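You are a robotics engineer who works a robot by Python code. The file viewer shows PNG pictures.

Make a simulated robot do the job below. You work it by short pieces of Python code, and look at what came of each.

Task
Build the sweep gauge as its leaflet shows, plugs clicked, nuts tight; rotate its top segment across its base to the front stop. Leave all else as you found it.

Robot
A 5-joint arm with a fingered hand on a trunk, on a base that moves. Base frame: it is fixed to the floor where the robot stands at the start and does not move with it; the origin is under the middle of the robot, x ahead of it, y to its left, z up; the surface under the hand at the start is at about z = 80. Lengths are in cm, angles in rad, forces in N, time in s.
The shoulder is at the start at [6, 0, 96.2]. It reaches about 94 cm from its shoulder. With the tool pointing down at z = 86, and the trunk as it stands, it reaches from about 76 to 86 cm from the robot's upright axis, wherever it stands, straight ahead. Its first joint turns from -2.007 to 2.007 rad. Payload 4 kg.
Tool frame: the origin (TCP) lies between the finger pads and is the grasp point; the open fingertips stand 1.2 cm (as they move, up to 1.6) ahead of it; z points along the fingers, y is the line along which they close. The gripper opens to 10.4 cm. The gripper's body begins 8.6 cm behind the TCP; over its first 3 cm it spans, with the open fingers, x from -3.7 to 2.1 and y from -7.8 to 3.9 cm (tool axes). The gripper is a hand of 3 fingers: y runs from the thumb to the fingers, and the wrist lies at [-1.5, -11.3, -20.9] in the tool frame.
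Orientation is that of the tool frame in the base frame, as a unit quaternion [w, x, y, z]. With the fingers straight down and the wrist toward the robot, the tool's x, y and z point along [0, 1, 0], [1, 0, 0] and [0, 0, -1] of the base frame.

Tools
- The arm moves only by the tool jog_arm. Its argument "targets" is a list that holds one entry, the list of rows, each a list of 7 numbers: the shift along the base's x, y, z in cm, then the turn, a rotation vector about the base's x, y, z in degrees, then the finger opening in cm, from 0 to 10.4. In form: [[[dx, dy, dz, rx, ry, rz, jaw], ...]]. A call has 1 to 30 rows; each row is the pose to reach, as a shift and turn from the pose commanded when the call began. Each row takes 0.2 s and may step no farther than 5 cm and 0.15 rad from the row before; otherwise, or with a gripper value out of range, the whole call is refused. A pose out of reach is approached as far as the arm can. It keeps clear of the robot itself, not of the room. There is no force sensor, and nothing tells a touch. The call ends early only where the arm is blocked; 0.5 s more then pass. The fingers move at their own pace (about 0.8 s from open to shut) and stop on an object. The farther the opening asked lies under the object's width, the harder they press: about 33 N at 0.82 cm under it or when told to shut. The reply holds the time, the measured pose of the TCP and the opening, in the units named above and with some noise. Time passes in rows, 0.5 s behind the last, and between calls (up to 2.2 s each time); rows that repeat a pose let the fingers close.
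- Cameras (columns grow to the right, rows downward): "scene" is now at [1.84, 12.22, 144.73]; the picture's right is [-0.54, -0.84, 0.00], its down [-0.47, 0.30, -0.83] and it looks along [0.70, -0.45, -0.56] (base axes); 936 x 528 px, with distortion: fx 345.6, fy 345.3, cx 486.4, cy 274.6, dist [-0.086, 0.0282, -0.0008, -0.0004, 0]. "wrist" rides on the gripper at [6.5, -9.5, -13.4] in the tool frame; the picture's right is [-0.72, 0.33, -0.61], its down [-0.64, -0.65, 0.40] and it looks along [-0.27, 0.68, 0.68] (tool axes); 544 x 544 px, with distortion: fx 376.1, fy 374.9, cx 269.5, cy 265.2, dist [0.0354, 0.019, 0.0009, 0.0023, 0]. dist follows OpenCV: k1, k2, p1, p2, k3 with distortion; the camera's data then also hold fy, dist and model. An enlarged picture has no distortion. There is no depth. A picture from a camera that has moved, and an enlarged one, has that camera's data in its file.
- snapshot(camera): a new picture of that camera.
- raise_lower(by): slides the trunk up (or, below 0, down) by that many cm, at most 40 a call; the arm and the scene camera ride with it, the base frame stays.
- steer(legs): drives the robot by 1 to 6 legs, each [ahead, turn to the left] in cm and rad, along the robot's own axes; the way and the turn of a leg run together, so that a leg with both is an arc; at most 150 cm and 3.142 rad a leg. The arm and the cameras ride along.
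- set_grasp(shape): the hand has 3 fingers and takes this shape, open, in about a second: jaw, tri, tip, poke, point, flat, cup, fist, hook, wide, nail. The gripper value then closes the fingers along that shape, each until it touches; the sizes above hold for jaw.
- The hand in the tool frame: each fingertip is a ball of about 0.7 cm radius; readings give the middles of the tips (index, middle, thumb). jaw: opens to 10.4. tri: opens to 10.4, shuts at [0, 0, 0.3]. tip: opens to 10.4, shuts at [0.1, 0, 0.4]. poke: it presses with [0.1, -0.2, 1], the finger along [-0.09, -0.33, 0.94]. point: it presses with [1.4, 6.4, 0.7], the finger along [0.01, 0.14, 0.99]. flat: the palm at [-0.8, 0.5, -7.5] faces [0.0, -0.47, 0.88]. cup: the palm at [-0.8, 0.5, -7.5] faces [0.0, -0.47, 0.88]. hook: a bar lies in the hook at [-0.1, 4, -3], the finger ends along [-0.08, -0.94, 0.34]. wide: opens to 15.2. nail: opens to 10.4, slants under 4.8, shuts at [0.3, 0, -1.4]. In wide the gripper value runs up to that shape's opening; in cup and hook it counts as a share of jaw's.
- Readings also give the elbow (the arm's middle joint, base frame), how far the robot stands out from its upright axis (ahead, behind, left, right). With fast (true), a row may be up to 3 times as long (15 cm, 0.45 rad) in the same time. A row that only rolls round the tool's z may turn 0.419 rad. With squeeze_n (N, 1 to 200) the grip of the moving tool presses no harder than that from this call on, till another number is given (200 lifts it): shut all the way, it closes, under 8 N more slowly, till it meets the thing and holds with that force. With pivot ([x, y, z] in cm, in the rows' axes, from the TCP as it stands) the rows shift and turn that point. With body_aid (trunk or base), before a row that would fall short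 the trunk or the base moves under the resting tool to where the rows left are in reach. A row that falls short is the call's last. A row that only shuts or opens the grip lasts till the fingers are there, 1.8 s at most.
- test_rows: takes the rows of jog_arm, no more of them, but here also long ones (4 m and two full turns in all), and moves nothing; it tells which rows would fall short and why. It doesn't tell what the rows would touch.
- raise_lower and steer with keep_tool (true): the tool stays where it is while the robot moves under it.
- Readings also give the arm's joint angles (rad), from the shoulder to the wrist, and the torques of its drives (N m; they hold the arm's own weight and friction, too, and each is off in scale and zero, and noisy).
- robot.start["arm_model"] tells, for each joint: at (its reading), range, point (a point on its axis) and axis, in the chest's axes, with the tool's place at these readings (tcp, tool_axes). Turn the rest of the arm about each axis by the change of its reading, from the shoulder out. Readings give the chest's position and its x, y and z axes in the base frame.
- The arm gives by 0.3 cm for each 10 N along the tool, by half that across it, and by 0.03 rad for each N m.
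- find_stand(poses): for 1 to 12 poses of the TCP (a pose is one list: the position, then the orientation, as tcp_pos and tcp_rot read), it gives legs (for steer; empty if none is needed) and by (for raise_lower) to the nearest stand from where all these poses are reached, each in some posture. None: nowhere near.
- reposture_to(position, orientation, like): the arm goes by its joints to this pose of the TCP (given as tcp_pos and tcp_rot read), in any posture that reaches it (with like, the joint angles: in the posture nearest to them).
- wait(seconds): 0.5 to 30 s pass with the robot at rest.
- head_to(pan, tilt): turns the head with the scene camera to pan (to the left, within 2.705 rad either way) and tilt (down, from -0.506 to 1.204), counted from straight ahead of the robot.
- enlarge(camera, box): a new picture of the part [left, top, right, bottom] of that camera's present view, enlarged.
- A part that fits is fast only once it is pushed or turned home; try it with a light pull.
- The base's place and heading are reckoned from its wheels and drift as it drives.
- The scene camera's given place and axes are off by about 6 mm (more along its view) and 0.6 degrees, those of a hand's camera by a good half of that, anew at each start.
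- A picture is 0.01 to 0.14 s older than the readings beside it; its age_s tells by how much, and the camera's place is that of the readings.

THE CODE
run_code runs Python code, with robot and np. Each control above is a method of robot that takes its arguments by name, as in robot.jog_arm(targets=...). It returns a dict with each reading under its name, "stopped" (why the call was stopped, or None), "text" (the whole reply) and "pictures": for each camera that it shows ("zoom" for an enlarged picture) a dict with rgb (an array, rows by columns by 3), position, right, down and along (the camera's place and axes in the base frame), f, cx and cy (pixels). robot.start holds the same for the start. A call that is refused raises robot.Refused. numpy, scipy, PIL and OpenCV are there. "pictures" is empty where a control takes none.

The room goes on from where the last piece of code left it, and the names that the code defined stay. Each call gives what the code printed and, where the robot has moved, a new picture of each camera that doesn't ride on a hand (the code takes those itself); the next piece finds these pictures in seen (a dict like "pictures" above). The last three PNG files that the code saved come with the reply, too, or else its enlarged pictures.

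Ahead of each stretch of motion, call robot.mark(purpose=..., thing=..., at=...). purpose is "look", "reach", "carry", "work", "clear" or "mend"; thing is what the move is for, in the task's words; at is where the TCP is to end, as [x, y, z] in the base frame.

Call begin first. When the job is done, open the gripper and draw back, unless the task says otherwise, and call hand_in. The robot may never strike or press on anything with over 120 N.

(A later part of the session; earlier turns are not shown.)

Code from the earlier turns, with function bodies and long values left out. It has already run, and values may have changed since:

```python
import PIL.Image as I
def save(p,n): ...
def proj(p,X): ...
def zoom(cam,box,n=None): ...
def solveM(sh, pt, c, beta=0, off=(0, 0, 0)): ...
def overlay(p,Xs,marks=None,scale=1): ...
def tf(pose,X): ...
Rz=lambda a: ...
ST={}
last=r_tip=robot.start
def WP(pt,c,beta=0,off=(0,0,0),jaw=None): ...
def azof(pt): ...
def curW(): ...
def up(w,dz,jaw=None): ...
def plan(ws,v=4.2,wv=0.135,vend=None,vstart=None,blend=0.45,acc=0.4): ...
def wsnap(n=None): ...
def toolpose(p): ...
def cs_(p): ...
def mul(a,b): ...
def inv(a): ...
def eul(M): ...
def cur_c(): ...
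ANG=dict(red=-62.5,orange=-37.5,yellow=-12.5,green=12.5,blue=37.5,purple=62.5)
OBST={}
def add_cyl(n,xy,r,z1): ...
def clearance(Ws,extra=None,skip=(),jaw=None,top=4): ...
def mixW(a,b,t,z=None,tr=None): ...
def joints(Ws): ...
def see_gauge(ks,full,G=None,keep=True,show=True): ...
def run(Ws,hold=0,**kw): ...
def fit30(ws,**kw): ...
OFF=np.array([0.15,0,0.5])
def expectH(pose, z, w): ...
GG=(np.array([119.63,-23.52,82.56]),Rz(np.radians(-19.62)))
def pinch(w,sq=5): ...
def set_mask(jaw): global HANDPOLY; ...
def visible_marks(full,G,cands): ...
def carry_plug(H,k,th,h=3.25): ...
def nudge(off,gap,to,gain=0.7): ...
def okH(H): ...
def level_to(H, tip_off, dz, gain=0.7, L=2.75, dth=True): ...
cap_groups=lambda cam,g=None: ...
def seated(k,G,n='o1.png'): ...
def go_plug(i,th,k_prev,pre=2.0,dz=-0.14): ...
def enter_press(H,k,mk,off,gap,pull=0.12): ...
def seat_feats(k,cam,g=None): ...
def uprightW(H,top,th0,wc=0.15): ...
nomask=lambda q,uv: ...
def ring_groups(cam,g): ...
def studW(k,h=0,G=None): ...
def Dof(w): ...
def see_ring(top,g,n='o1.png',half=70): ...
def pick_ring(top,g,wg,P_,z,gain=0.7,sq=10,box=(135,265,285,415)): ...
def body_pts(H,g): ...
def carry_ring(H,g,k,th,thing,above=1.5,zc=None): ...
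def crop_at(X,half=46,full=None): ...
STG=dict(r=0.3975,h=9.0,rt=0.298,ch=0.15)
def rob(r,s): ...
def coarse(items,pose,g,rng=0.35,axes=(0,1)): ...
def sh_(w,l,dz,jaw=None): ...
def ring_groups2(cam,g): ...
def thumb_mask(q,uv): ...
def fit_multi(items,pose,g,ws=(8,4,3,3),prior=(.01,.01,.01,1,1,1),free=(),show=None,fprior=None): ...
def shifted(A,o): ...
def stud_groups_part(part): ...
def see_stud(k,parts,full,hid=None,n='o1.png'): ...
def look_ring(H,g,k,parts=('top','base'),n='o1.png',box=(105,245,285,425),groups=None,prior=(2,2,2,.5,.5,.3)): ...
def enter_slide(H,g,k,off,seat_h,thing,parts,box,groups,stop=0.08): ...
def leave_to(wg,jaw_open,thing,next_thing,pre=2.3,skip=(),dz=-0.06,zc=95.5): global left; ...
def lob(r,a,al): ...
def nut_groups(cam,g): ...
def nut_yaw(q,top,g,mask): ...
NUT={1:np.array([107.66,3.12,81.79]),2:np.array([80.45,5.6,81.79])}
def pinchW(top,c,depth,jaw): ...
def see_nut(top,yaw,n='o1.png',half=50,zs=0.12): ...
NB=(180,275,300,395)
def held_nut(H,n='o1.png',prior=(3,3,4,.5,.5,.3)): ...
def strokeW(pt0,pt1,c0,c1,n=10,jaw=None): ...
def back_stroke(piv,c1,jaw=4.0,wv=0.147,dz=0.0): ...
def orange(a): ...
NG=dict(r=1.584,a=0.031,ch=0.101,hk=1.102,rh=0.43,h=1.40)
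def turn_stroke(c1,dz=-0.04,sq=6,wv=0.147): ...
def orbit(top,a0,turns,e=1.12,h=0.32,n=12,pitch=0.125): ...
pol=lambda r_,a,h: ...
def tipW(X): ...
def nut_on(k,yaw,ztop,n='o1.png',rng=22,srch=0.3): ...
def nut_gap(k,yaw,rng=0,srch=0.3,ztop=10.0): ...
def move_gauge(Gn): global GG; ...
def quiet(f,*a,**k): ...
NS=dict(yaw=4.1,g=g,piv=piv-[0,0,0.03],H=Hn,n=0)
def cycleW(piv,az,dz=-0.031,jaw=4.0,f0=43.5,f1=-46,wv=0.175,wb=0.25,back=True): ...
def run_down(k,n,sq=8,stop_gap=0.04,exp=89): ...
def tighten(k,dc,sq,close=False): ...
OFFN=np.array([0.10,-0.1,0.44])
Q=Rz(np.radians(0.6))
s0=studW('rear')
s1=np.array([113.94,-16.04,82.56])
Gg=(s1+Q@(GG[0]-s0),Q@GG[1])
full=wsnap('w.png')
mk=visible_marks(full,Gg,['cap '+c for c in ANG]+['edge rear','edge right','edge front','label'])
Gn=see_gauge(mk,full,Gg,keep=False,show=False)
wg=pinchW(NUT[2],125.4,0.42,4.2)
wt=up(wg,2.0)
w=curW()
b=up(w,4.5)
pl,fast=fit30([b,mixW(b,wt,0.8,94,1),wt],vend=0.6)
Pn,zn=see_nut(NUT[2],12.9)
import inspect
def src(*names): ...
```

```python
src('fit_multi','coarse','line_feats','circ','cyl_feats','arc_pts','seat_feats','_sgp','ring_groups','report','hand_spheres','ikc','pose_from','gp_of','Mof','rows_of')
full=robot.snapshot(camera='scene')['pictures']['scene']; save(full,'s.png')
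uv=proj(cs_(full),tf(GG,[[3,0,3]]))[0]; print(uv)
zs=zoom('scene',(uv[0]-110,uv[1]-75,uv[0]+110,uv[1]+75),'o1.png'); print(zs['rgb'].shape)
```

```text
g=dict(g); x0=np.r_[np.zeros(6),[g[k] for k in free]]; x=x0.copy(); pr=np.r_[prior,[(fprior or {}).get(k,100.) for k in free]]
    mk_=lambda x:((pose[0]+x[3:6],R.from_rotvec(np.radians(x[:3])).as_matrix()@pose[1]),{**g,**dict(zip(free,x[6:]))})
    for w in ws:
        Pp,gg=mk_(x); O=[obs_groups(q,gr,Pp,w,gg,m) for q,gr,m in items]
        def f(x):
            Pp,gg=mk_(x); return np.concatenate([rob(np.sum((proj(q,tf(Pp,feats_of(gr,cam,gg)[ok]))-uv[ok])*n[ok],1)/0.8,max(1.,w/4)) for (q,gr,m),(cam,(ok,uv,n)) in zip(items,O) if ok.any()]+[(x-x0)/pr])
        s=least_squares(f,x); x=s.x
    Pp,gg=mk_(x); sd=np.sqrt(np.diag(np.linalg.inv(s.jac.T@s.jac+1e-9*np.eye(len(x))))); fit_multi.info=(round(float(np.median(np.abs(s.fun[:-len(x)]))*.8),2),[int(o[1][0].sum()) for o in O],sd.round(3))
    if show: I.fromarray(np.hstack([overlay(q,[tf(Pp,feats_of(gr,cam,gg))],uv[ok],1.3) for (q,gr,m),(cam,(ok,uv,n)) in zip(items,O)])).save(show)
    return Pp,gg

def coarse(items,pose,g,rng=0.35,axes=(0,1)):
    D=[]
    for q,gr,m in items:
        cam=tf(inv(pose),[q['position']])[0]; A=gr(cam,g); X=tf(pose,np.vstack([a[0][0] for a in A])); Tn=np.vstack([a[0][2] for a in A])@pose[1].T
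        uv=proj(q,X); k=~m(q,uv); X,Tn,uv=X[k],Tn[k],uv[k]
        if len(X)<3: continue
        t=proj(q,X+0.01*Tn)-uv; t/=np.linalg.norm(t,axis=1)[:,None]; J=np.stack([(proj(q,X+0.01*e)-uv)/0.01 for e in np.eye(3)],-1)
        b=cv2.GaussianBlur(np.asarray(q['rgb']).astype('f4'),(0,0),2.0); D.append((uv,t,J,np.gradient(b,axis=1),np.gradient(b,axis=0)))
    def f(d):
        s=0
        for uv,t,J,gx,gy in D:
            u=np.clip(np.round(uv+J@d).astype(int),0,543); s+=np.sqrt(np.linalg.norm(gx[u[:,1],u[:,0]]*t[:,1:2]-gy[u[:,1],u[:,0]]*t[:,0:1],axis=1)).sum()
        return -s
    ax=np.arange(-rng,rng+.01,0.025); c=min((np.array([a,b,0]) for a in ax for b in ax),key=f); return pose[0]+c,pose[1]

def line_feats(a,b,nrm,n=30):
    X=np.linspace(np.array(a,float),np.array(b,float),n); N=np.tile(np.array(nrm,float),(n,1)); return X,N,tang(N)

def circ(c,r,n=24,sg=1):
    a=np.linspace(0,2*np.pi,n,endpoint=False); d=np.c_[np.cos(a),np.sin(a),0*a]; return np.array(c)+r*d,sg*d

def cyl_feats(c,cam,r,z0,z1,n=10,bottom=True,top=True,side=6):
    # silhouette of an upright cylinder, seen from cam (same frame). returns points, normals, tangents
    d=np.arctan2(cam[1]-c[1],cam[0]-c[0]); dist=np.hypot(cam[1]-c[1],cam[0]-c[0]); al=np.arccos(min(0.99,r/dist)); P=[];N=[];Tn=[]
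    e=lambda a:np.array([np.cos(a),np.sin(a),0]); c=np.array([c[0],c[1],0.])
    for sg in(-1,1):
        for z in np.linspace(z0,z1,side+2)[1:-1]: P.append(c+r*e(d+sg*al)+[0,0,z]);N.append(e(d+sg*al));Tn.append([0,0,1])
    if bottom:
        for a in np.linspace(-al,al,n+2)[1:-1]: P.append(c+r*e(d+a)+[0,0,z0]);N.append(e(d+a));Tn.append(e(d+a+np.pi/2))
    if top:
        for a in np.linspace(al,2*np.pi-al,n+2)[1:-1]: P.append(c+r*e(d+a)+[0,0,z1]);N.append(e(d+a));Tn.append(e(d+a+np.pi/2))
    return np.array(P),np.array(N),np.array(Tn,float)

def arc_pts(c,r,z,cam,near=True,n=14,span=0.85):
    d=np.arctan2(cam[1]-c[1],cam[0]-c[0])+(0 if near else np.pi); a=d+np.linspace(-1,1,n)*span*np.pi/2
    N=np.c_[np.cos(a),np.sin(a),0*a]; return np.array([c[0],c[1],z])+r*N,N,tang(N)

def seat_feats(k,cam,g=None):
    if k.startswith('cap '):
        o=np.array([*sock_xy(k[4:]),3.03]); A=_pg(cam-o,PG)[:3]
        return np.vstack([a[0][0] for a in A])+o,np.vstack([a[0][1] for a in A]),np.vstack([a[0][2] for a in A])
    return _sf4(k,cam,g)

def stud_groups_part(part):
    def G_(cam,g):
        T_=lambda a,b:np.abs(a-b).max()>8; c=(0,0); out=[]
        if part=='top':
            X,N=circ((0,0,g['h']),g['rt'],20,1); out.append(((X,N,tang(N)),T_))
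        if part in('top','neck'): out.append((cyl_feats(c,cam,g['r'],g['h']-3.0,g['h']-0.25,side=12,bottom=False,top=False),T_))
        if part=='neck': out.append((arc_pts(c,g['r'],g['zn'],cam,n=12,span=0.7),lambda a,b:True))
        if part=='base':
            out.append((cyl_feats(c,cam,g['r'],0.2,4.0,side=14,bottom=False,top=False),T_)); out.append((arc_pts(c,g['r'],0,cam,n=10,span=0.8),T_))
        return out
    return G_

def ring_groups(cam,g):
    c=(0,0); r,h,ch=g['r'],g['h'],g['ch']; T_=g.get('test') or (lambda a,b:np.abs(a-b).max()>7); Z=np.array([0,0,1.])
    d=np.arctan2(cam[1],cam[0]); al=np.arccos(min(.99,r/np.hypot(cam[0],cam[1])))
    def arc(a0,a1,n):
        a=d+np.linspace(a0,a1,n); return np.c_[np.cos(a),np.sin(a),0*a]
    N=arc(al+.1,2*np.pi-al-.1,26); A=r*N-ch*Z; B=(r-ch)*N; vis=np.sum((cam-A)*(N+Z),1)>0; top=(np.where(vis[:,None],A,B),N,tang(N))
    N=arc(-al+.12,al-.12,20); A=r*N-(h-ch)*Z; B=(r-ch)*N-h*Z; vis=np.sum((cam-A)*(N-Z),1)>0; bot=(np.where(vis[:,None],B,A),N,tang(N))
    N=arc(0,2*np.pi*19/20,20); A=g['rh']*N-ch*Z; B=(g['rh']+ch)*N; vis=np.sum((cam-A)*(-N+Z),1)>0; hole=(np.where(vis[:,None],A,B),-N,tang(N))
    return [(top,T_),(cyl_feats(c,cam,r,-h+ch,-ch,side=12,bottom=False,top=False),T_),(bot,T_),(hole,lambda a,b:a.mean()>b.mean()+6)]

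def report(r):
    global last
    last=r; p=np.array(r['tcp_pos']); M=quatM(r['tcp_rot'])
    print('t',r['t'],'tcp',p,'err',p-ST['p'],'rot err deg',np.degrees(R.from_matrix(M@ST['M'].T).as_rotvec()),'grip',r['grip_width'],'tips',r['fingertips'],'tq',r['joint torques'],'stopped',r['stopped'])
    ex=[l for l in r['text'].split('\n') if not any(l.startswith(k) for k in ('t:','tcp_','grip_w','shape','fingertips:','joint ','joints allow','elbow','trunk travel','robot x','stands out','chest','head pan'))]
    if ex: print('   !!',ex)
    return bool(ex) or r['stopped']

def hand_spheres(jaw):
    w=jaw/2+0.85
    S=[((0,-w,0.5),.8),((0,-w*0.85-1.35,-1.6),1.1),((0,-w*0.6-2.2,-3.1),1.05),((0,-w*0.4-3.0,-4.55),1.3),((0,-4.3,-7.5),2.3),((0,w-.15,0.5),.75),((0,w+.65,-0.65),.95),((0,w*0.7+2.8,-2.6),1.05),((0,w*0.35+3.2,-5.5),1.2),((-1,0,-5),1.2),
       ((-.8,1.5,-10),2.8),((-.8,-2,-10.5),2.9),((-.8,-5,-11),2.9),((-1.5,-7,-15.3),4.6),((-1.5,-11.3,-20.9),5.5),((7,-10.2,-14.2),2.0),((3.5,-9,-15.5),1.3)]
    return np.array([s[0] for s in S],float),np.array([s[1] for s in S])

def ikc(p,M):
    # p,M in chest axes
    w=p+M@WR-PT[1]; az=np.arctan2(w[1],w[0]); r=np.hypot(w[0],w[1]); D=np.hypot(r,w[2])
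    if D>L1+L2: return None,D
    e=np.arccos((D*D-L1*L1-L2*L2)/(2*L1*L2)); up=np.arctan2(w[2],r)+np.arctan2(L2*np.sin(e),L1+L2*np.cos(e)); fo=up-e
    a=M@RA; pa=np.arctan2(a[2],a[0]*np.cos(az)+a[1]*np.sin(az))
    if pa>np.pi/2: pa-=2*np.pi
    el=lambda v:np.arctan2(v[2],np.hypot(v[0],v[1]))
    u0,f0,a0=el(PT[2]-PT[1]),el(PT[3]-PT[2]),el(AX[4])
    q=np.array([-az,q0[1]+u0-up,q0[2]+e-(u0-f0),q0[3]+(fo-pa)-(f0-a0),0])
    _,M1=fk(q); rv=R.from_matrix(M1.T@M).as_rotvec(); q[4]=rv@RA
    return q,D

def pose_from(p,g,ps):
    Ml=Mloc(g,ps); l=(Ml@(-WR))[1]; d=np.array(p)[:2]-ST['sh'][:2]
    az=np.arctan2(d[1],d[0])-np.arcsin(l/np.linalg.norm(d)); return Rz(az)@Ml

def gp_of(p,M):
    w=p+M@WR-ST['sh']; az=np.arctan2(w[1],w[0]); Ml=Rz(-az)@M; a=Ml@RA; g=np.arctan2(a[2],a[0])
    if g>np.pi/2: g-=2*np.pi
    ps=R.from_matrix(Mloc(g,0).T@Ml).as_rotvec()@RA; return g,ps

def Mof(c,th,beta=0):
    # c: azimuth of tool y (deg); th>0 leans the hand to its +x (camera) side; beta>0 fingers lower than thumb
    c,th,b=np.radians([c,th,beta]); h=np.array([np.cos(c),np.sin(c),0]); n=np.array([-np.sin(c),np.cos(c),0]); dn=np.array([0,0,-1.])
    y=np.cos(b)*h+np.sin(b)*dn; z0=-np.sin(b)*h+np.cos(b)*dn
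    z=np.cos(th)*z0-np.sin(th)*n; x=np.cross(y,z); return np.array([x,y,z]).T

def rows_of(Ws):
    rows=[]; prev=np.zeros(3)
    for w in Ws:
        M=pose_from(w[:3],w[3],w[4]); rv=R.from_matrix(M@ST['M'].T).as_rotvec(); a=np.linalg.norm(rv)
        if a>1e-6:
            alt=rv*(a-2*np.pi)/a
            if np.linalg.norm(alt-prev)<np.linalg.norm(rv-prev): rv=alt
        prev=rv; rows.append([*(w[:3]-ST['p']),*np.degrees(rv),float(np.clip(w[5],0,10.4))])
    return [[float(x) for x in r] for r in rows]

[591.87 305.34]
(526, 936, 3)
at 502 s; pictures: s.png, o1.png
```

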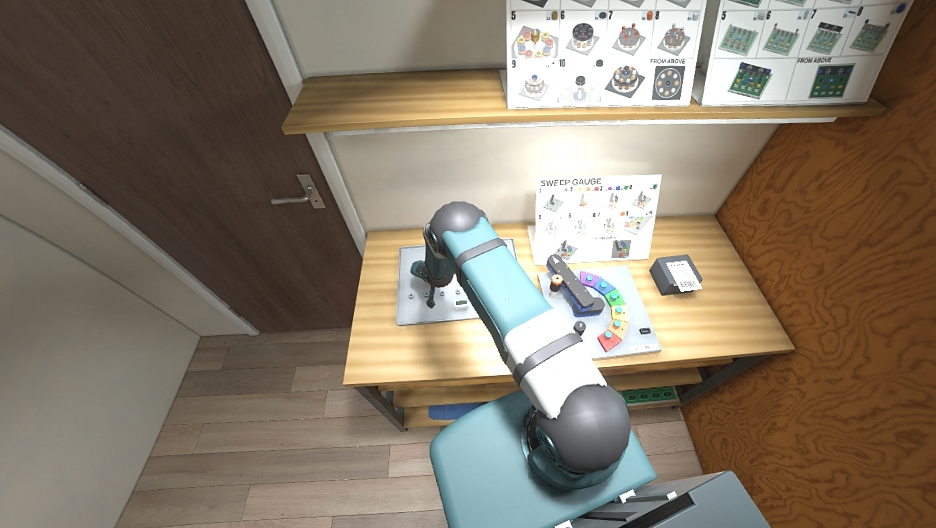

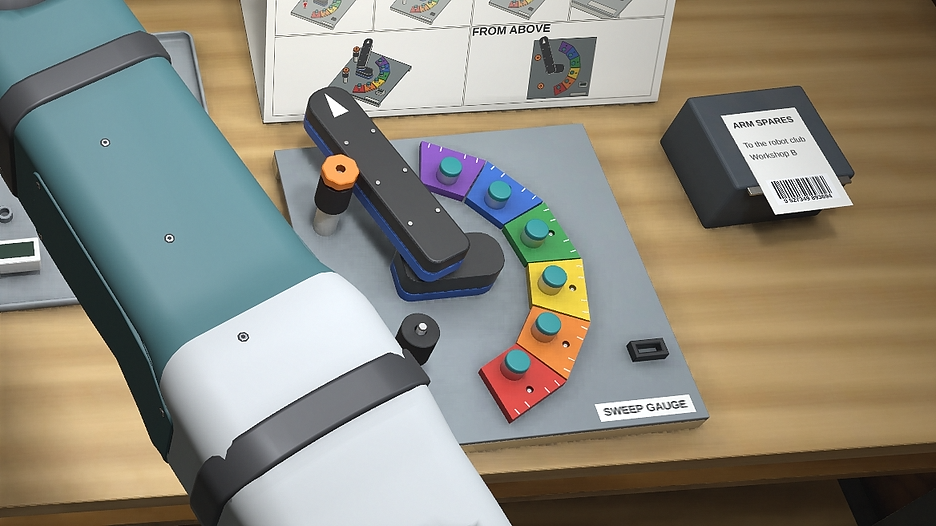

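```python
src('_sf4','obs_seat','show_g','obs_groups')
q=cs_(zs)
ks=[k for k in ('cap red','cap orange','cap yellow','cap green','cap blue','cap purple','label','edge front','edge right','edge rear')]
try:
    Xs=[tf(GG,seat_feats(k,tf(inv(GG),[q['position']])[0])[0]) for k in ks]
    I.fromarray(overlay(q,Xs+[[studW('front',9)],[studW('rear',9.75)]],None,1.3)).save('o1.png')
except Exception as e: print(e)
print(GG, eul(GG[1]))
```

```text
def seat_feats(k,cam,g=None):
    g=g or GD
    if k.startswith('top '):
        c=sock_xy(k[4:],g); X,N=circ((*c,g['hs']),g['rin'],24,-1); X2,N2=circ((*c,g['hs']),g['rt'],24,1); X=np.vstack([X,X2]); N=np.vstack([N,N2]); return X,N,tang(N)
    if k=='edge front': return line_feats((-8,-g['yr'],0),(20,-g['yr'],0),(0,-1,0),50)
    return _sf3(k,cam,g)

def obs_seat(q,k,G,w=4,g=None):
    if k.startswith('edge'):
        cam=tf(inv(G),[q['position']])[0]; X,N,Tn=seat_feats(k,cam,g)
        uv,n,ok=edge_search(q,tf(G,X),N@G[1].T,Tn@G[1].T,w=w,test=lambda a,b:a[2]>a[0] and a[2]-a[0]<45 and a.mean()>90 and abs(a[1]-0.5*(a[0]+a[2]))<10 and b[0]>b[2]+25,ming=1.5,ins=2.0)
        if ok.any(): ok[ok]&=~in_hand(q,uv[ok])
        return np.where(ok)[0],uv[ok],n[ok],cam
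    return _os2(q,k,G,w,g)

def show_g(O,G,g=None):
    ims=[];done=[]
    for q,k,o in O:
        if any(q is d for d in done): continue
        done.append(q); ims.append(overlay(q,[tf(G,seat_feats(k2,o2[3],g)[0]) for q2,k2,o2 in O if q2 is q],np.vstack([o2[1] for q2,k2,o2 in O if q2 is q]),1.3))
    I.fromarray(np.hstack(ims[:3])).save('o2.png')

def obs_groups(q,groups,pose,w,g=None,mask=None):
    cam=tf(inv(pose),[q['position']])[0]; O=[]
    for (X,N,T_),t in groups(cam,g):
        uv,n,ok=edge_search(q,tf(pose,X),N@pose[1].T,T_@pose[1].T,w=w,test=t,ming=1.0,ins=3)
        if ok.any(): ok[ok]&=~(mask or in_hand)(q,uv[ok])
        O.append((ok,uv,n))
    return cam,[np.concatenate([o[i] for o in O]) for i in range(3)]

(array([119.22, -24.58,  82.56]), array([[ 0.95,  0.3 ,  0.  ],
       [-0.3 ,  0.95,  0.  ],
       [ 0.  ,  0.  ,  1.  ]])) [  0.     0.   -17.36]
at 502 s; pictures: o1.png
```

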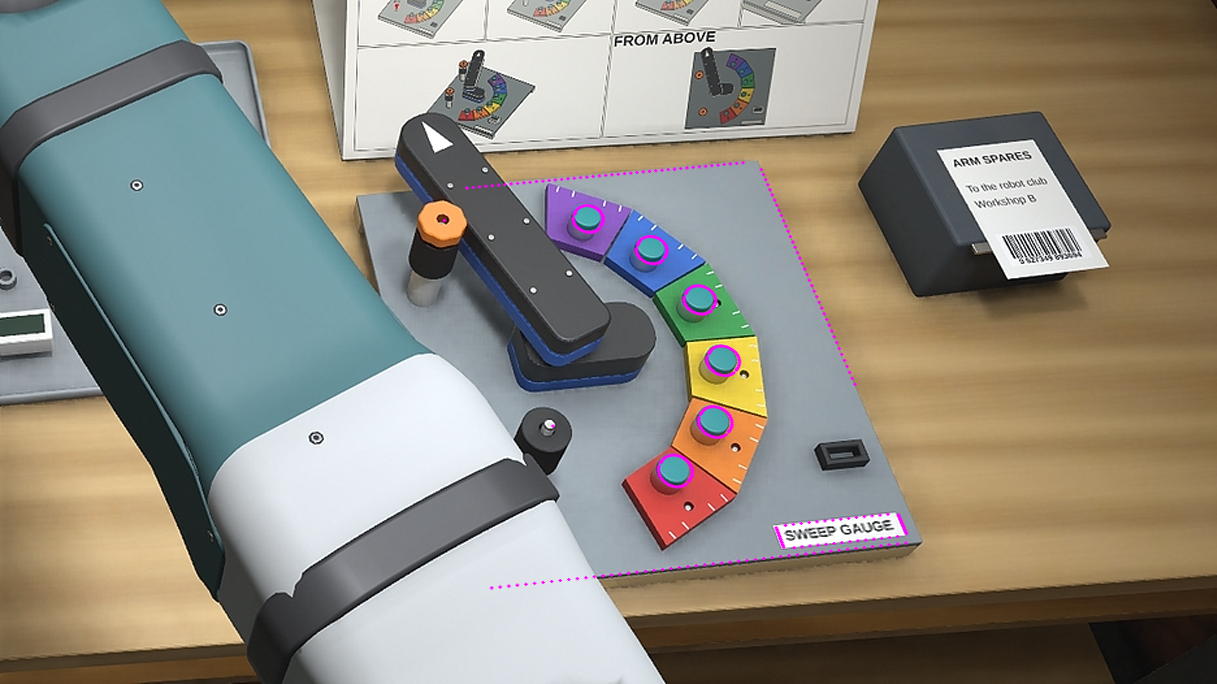

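```python
robot.mark(purpose='reach',thing='nut',at=[float(x) for x in wg[:3]])
d=Pn[0]-NUT[2]-(toolpose(zn)[0]-ST['p']); w=up(wg,-0.12); w[:2]+=0.7*d[:2]; print(d,w)
He=expectH(Pn,zn,w); pinch(w,sq=6); set_mask(3.0); Hn,Pq,z=held_nut(He); print(He[0]); wsnap('w.png')
print([k for k in OBST])
```

```text
[ 0.06 -0.11 -0.04] [80.35  5.59 81.77 -0.81 -0.67  4.2 ]
t 504.2 tcp [80.48  5.59 81.81] err [0.13 0.   0.04] rot err deg [ 0.07  0.03 -0.16] grip 2.76 tips [[0.06, 1.98, 0.42], [-0.93, -0.42, -4.9], [-0.02, -2.11, 0.25]] tq [-0.25, -30.16, -0.14, -2.73, -0.02, -0.68, -0.01] stopped None
nut [80.41  5.6  81.75] axis [-0.01  0.63] yaw 12.8 in tool [-0.06 -0.09  0.03] (0.17, [95], array([0.11, 0.14, 0.38, 0.01, 0.02, 0.02]))
[-0.06 -0.17  0.05]
['studF', 'studR', 'lower', 'top', 'box', 'leaf0', 'leaf1', 'leaf2', 'nut2', 'display', 'rimF', 'rimR', 'rimB', 'rimL', 'in red', 'in orange', 'in yellow', 'in green', 'in blue', 'in purple', 'spR', 'spF', 'roR', 'roF', 'nutR']
at 504 s; pictures: scene, o1.png, w.png
```

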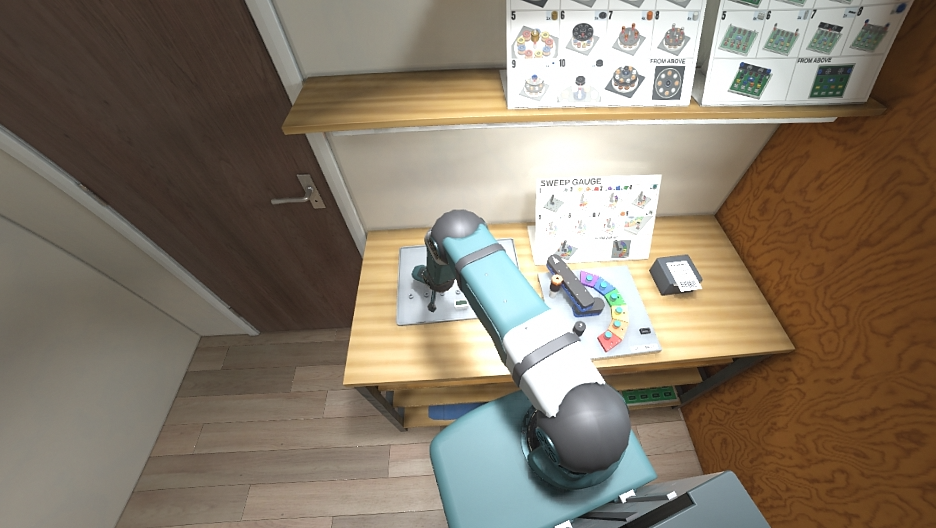

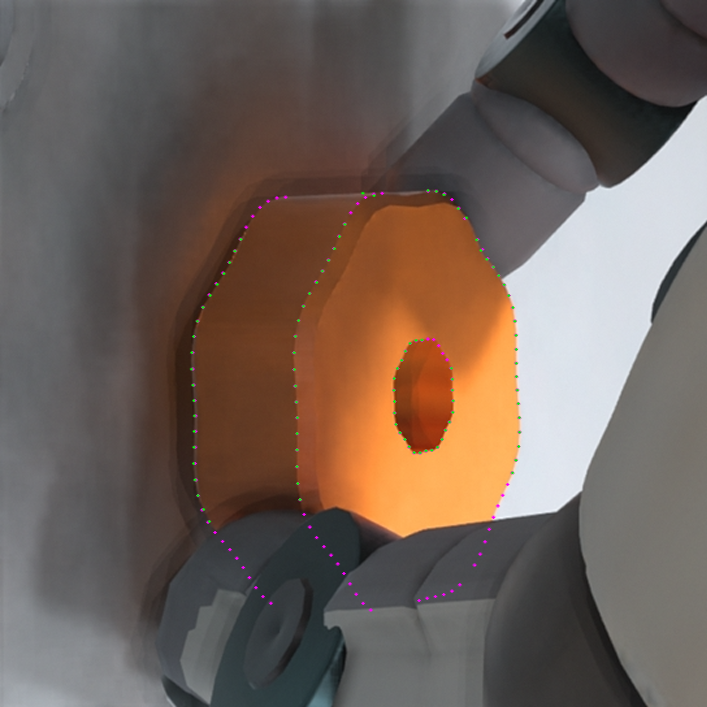

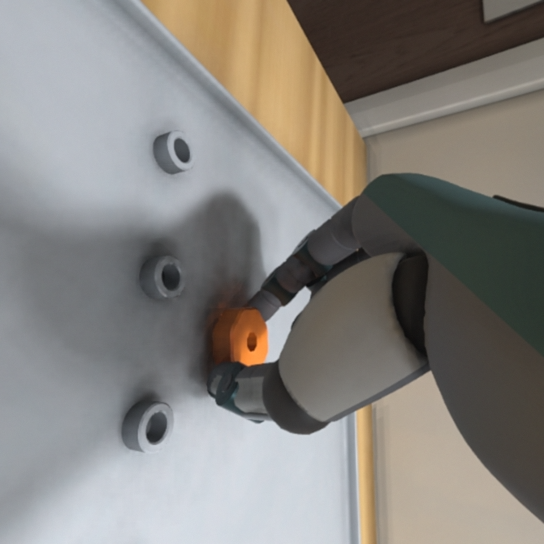

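```python
OBST.pop('nut2')
wt_=uprightW(Hn,studW('front',9.05+1.8+NG['h']),25.4); print(wt_,Dof(wt_))
pl=carry_ring(Hn,NG,'front',25.4,'nut',above=1.8,zc=wt_[2]+1.5); print(min(Dof(w) for w in pl)); print(pl.round(2))
piv=studW('front',9.2); az=azof(piv); print(az)
Ws=[WP(piv,az+f,off=OFFN,jaw=3) for f in np.linspace(43.5,-46,10)]; joints(Ws); clearance(Ws,skip=('studF','spF','roF'),jaw=4.0)
```

```text
dc,beta [ 0.08 -0.67] res [ 0.   -0.    0.01]
[112.52 -31.91  94.81  -0.79  -0.67   0.  ] 29.4602940371263
dc,beta [ 0.08 -0.67] res [ 0.   -0.    0.01]
clear: [('studF', (2.2, 14, 17)), ('roF', (2.6, 14, 17)), ('top', (6.1, 14, 5)), ('spF', (6.4, 14, 17))]
q min [-0.16  0.86  1.41 -1.06 -0.67] max [ 0.71  1.37  2.51 -0.4  -0.67] D 28.7..57.8
17 False
28.720155008584893
[[ 80.35   5.59  83.76  -0.81  -0.67   0.  ]
 [ 80.65   5.24  87.41  -0.81  -0.67   0.  ]
 [ 82.69   2.86  90.55  -0.8   -0.67   0.  ]
 [ 85.23  -0.11  92.71  -0.8   -0.67   0.  ]
 [ 88.    -3.33  94.1   -0.8   -0.67   0.  ]
 [ 90.86  -6.67  94.95  -0.8   -0.67   0.  ]
 [ 93.75 -10.04  95.49  -0.8   -0.67   0.  ]
 [ 96.65 -13.42  95.85  -0.8   -0.67   0.  ]
 [ 99.56 -16.81  96.09  -0.8   -0.67   0.  ]
 [102.4  -20.13  96.28  -0.79  -0.67   0.  ]
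 [104.93 -23.07  96.42  -0.79  -0.67   0.  ]
 [107.12 -25.62  96.49  -0.79  -0.67   0.  ]
 [108.97 -27.78  96.5   -0.79  -0.67   0.  ]
 [110.47 -29.53  96.42  -0.79  -0.67   0.  ]
 [111.63 -30.88  96.21  -0.79  -0.67   0.  ]
 [112.23 -31.59  95.42  -0.79  -0.67   0.  ]
 [112.52 -31.91  94.81  -0.79  -0.67   0.  ]]
44.01828266771562
q min [ 0.68  0.96  2.4  -1.41 -0.94] max [ 0.85  1.22  2.44 -0.86  0.93] D 30.8..32.2
clear: [('top', (3.7, 4, 6)), ('lower', (6.5, 3, 5)), ('in red', (7.6, 9, 6)), ('nutR', (8.6, 1, 7))]
at 504 s; pictures: none, as the robot has not moved
```

```python
run(pl); STG['rx']=0.0; STG['ry']=0.0
Hn,S,off=look_ring(Hn,NG,'front',parts=('top','roller'),box=NB,groups=nut_groups); wsnap('w.png')
```

```text
t 508.0 tcp [112.58 -31.75  94.59] err [ 0.06  0.16 -0.22] rot err deg [-0.18 -0.15  0.05] grip 2.62 tips [[0.06, 1.98, 0.42], [-0.88, -0.34, -5.77], [0.02, -2.04, 0.31]] tq [0.14, -20.01, -0.15, 0.75, -0.08, -0.74, -0.03] stopped None
thing [112.68 -31.91  94.59] axis [-0.6  -0.06] in tool [-0.1  -0.03  0.1 ] (0.2, [102], array([0.15, 0.11, 0.37, 0.02, 0.01, 0.01]))
stud [112.56 -31.99  82.47] [-0.06 -0.01] (0.26, [26, 62]) sd [0.02 0.01 0.01] {'rx': np.float64(0.006), 'ry': np.float64(0.048)}
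bottom - stud top [0.15 0.08 1.72]
at 508 s; pictures: scene, o2.png, o1.png, w.png
```

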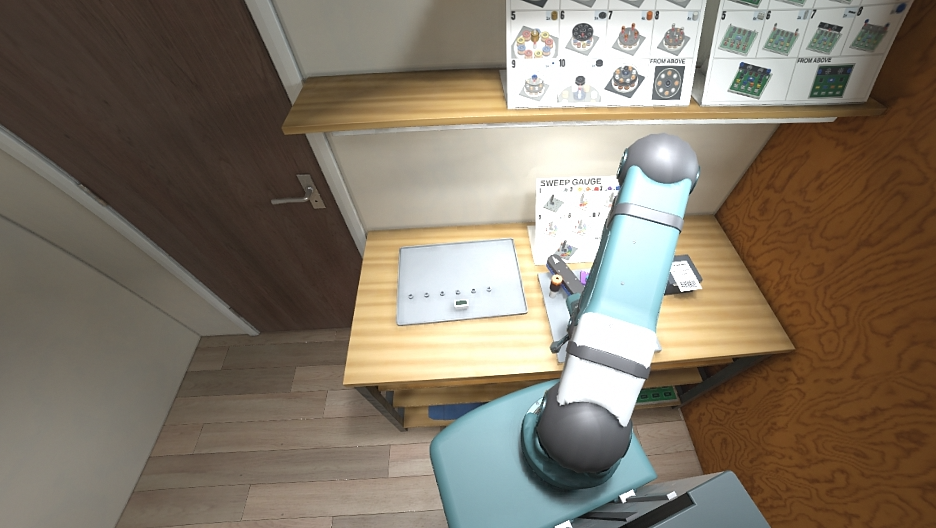

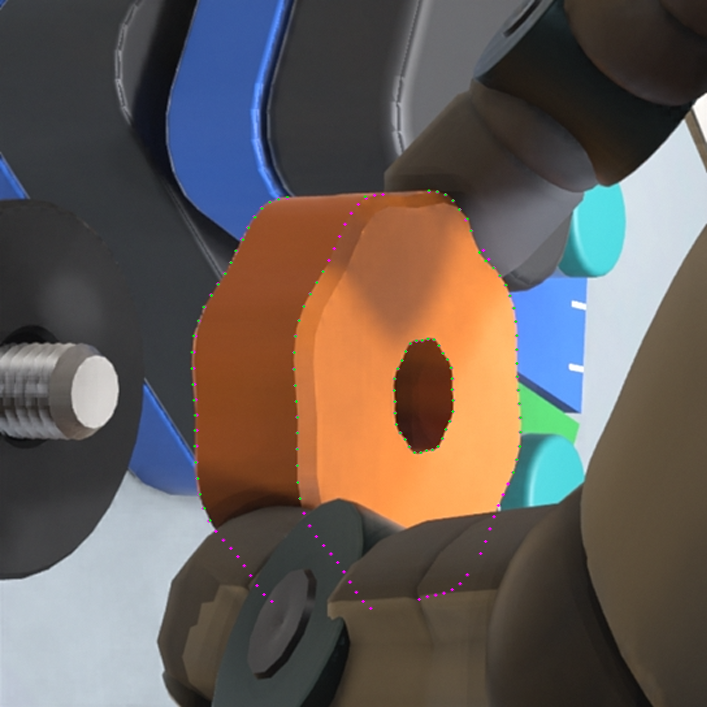

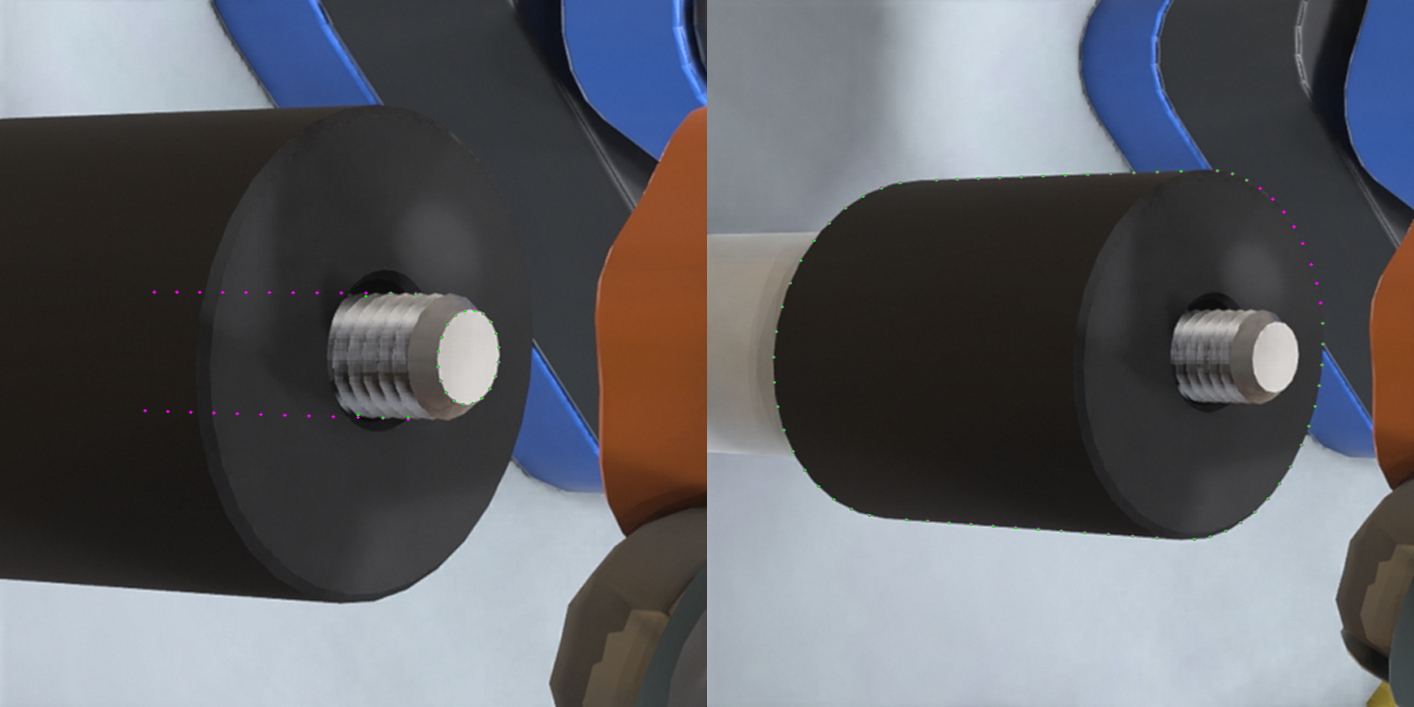

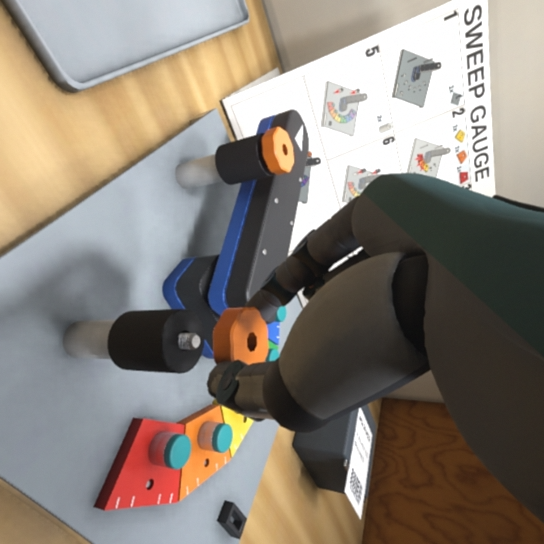

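```python
STG['rx']=0.006; STG['ry']=0.048
DS2=zoom('wrist',(188,453,279,544)); DS2G=GG; DS2full=wsnap()
DT1=zoom('scene',(415,275,505,330)); save(DT1,'w.png')
robot.mark(purpose='carry',thing='nut',at=[float(x) for x in curW()[:3]-[0.1,0.05,2.0]])
nudge(off,off[2],0.25,0.8)
Hn,S,off=look_ring(Hn,NG,'front',parts=('roller',),box=NB,groups=nut_groups)
```

```text
t 508.7 tcp [112.62 -31.98  93.19] err [ 0.23  0.   -0.15] rot err deg [-0.22 -0.26  0.1 ] grip 2.62 tips [[0.06, 1.98, 0.42], [-0.88, -0.34, -5.77], [0.02, -2.04, 0.31]] tq [-0.72, -21.14, 0.01, 1.22, -0.04, -0.68, 0.04] stopped None
thing [112.63 -31.98  93.01] axis [-0.42 -0.07] in tool [-0.09 -0.05  0.08] (0.15, [101], array([0.15, 0.11, 0.36, 0.02, 0.01, 0.01]))
stud [112.55 -31.96  82.44] [-0.02 -0.  ] (0.11, [48]) sd [0.03 0.03 0.02] {'rx': np.float64(0.006), 'ry': np.float64(0.048)}
bottom - stud top [ 0.09 -0.01  0.17]
at 509 s; pictures: scene, w.png, o2.png, o1.png
```

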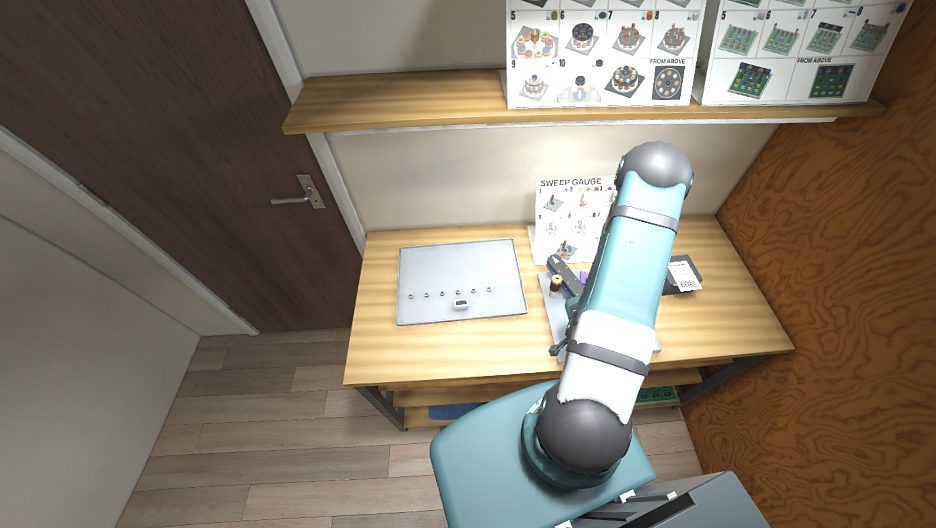

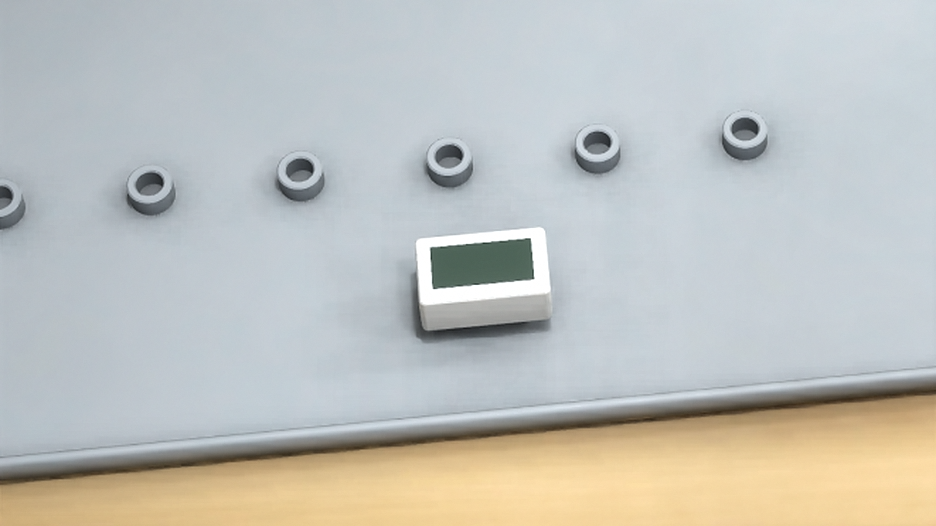

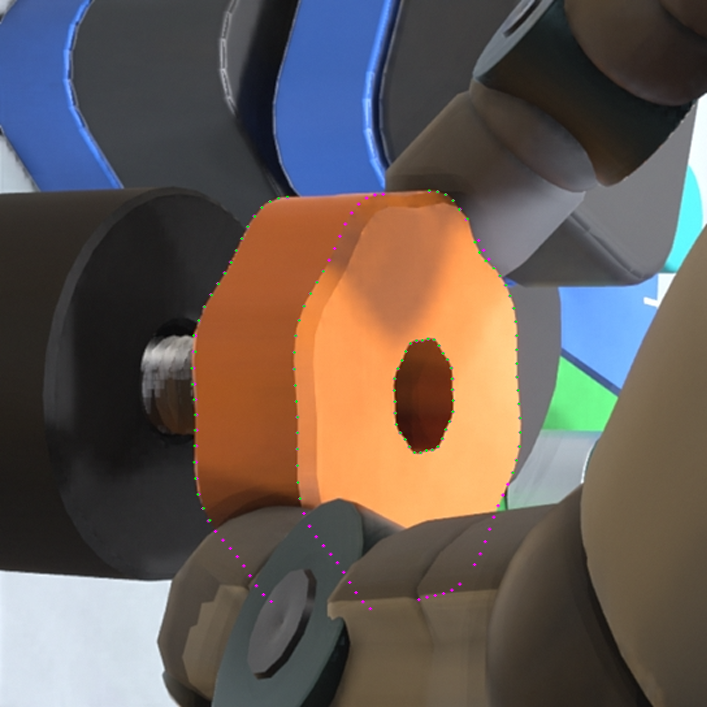

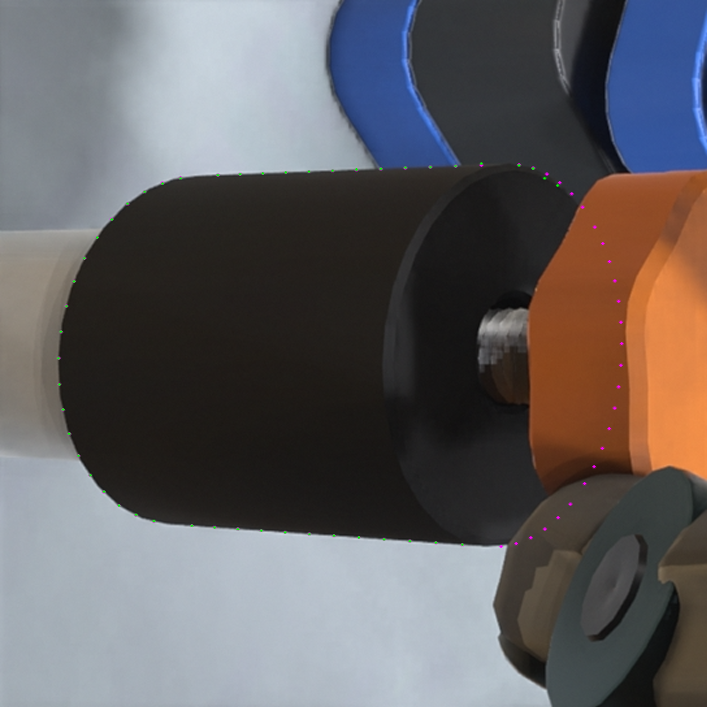

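```python
nudge(off,off[2],-0.31,1.0)
Hn,S,off=look_ring(Hn,NG,'front',parts=('roller',),box=NB,groups=nut_groups)
print(cur_c()-azof(studW('front',9)), last['joint angles'] if 'joint angles' in last else last.keys())
```

```text
t 509.5 tcp [112.5  -32.    92.94] err [ 0.2  -0.03  0.08] rot err deg [-0.11 -0.27  0.01] grip 2.61 tips [[0.06, 1.98, 0.42], [-0.88, -0.34, -5.77], [0.02, -2.04, 0.31]] tq [0.11, -20.87, -0.16, 1.46, 0.0, -0.51, -0.03] stopped None
thing [112.48 -31.97  92.8 ] axis [ 0.01 -0.02] in tool [-0.11 -0.05  0.05] (0.17, [101], array([0.14, 0.11, 0.36, 0.02, 0.01, 0.01]))
stud [112.51 -31.96  82.55] [-0.01 -0.02] (0.14, [45]) sd [0.04 0.03 0.02] {'rx': np.float64(0.006), 'ry': np.float64(0.048)}
bottom - stud top [-0.03 -0.01 -0.15]
31.60226454797398 [0.71, 1.009, 0.0, 2.447, 0.0, -1.093, -0.675]
at 509 s; pictures: scene, o2.png, o1.png
```

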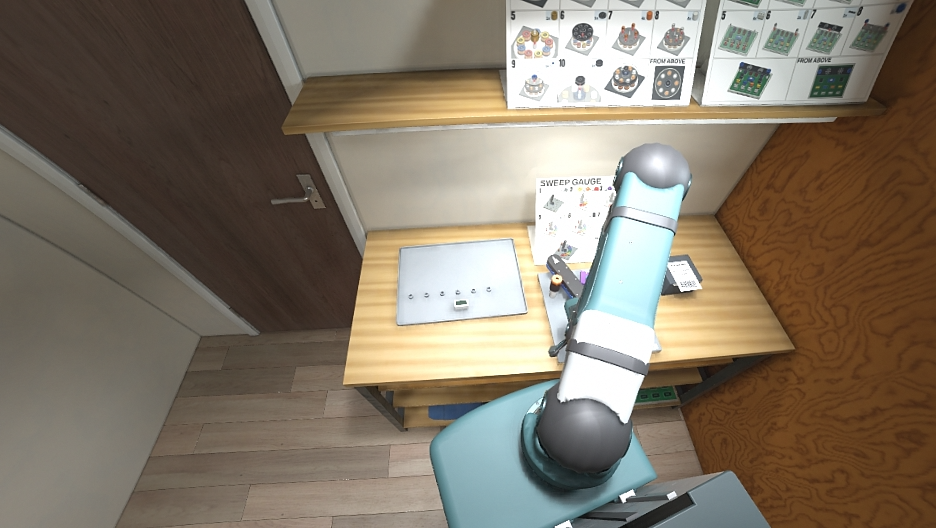

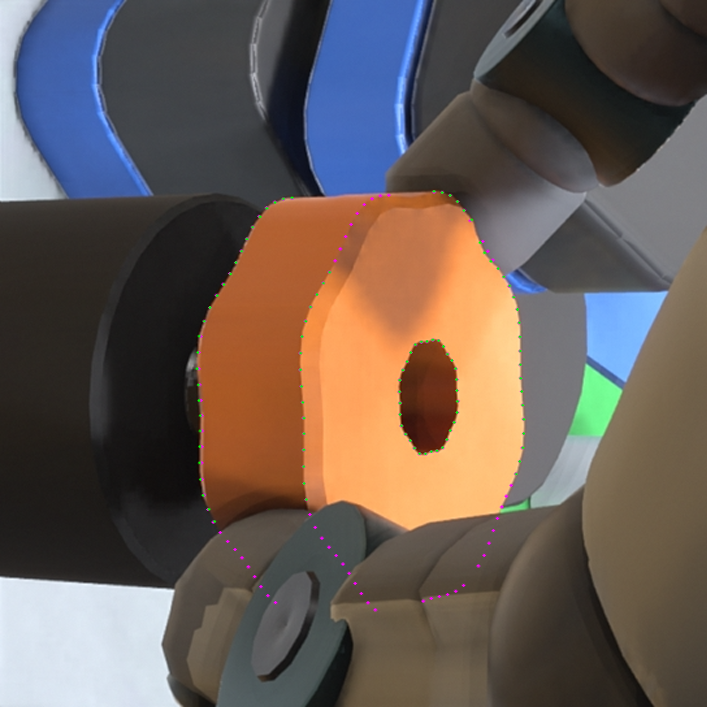

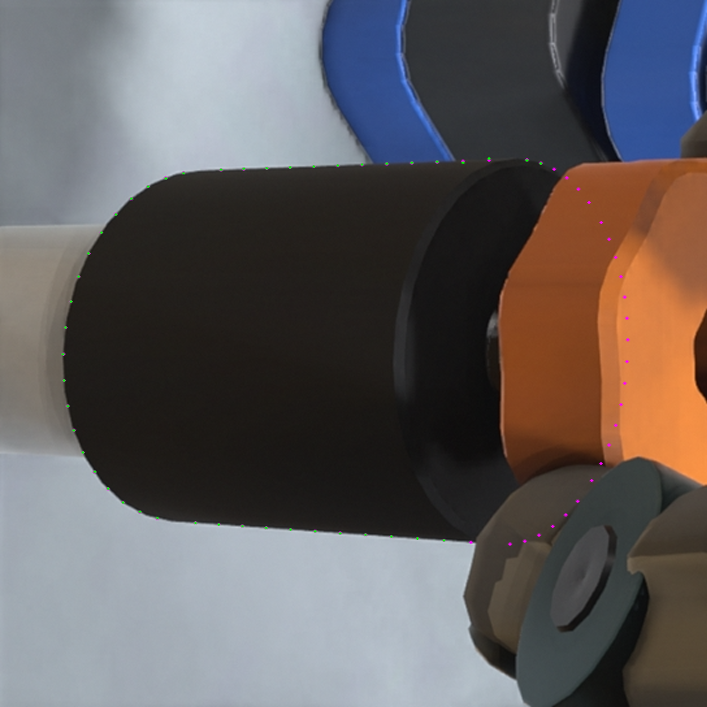

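```python
OFFN=np.array([0.12,-0.1,0.47])
H,Pq,g=nut_gap('front',eul(mul(toolpose(wsnap()),Hn)[1])[2],rng=0,ztop=10.25); y0=eul(Pq[1])[2]%45
piv=ST['p']+ST['M']@OFFN; az=azof(piv); robot.mark(purpose='work',thing='nut',at=[float(x) for x in curW()[:3]])
pl=plan(strokeW(piv,piv+[0,0,-0.03],cur_c(),az-46,14,jaw=0),blend=0,wv=0.147); print(len(pl)); joints(pl); clearance(pl,skip=('studF','spF','roF'),jaw=3.0)
run(pl,squeeze_n=8); piv=piv+[0,0,-0.03]
H,Pq,g2=nut_gap('front',y0-77,rng=11,ztop=10.22); print(y0,g,g2); wsnap('w.png')
```

```text
nut [112.48 -31.97  92.8 ] axis [ 0.02 -0.  ] yaw 8.7 in tool [-0.11 -0.05  0.05] (0.19, [101]) | stud [112.51 -31.96  82.56] (0.12, [45]) off [-0.03 -0.01 -0.16]
gap on axis 0.576
14
q min [ 0.71  0.93  2.42 -1.41 -0.62] max [ 0.85  1.2   2.46 -0.86  0.93] D 30.3..31.7
clear: [('top', (4.6, 4, 6)), ('lower', (7.4, 3, 5)), ('in red', (8.4, 13, 6)), ('nutR', (9.2, 0, 7))]
t 512.7 tcp [112.64 -32.32  92.67] err [0.18 0.15 0.03] rot err deg [-0.1  -0.01 -0.29] grip 2.46 tips [[-0.04, 1.93, 0.37], [-0.96, -0.18, -5.89], [0.09, -1.92, 0.35]] tq [1.02, -16.39, 0.07, 3.57, -0.03, 0.2, -0.21] stopped None
nut [112.46 -31.98  92.74] axis [-0.06 -0.36] yaw 25.0 in tool [ 0.49 -0.    0.15] (0.14, [88]) | stud [112.44 -31.98  82.56] (0.17, [10]) off [ 0.02  0.   -0.22]
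gap on axis 0.551
8.694273990454477 0.5762468274821245 0.5512954081509043
at 513 s; pictures: scene, o1.png, o2.png, w.png
```

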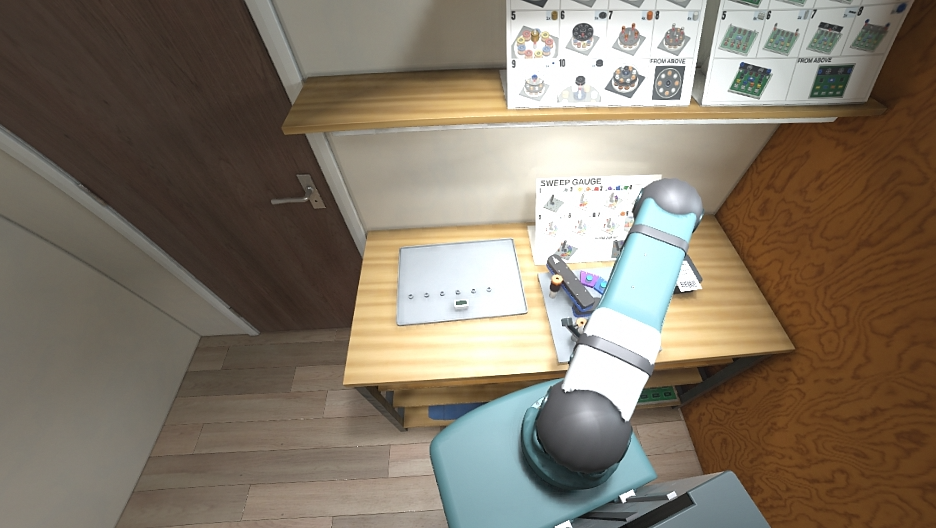

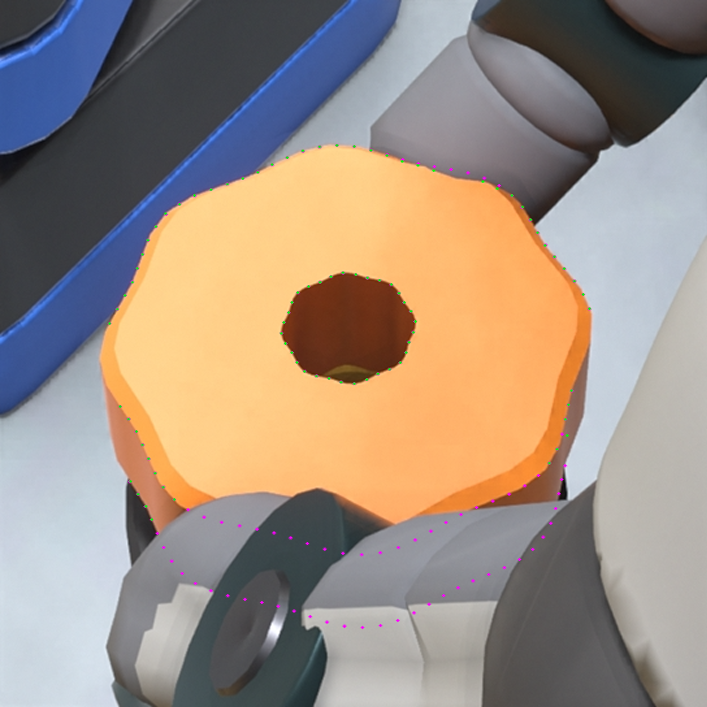

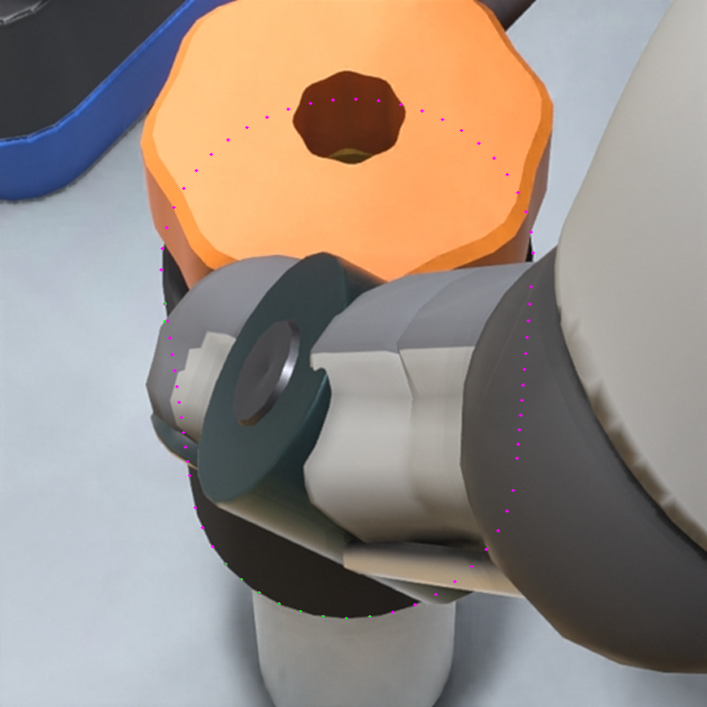

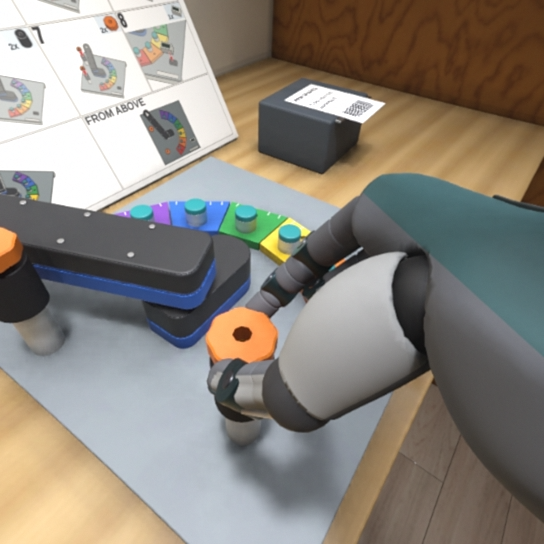

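```python
LF8=zoom('wrist',(108,0,208,100),'l8.png'); LFA=zoom('wrist',(120,85,220,185),'la.png')
set_mask(4.0)
run(back_stroke(piv,az+43.5,wv=0.25),fast=True)
H,Pq,g=nut_gap('front',25.0,rng=0,ztop=10.22,srch=0.45); print((H[0]+ST['M'].T@[0,0,-0.55]).round(2))
NS=dict(yaw=eul(Pq[1])[2]%45,g=g,piv=piv.copy(),H=H,n=1); print(NS)
save(LF8,'l8.png'); save(LFA,'la.png')
```

```text
t 516.3 tcp [112.16 -31.92  92.83] err [-0.01  0.05  0.04] rot err deg [-0.05 -0.19 -0.21] grip 3.92 tips [[-0.07, 2.78, 0.48], [-0.92, -0.37, -4.68], [0.04, -2.72, 0.27]] tq [0.09, -20.44, -0.19, 1.51, -0.05, -0.69, 0.06] stopped None
nut [112.55 -31.9   92.67] axis [ 0.13 -0.11] yaw 25.0 in tool [-0.29  0.04  0.25] (0.13, [103]) | stud [112.53 -31.9   82.47] (0.15, [48]) off [ 0.02  0.   -0.21]
gap on axis 0.547
[0.06 0.04 0.68]
{'yaw': np.float64(25.027033952737604), 'g': np.float64(0.5465363445704158), 'piv': array([112.37, -32.08,  92.35]), 'H': (array([-0.29,  0.04,  0.25]), array([[-0.68,  0.36, -0.64],
       [ 0.46,  0.89, -0.  ],
       [ 0.56, -0.3 , -0.77]])), 'n': 1}
at 516 s; pictures: scene, o2.png, l8.png, la.png
```

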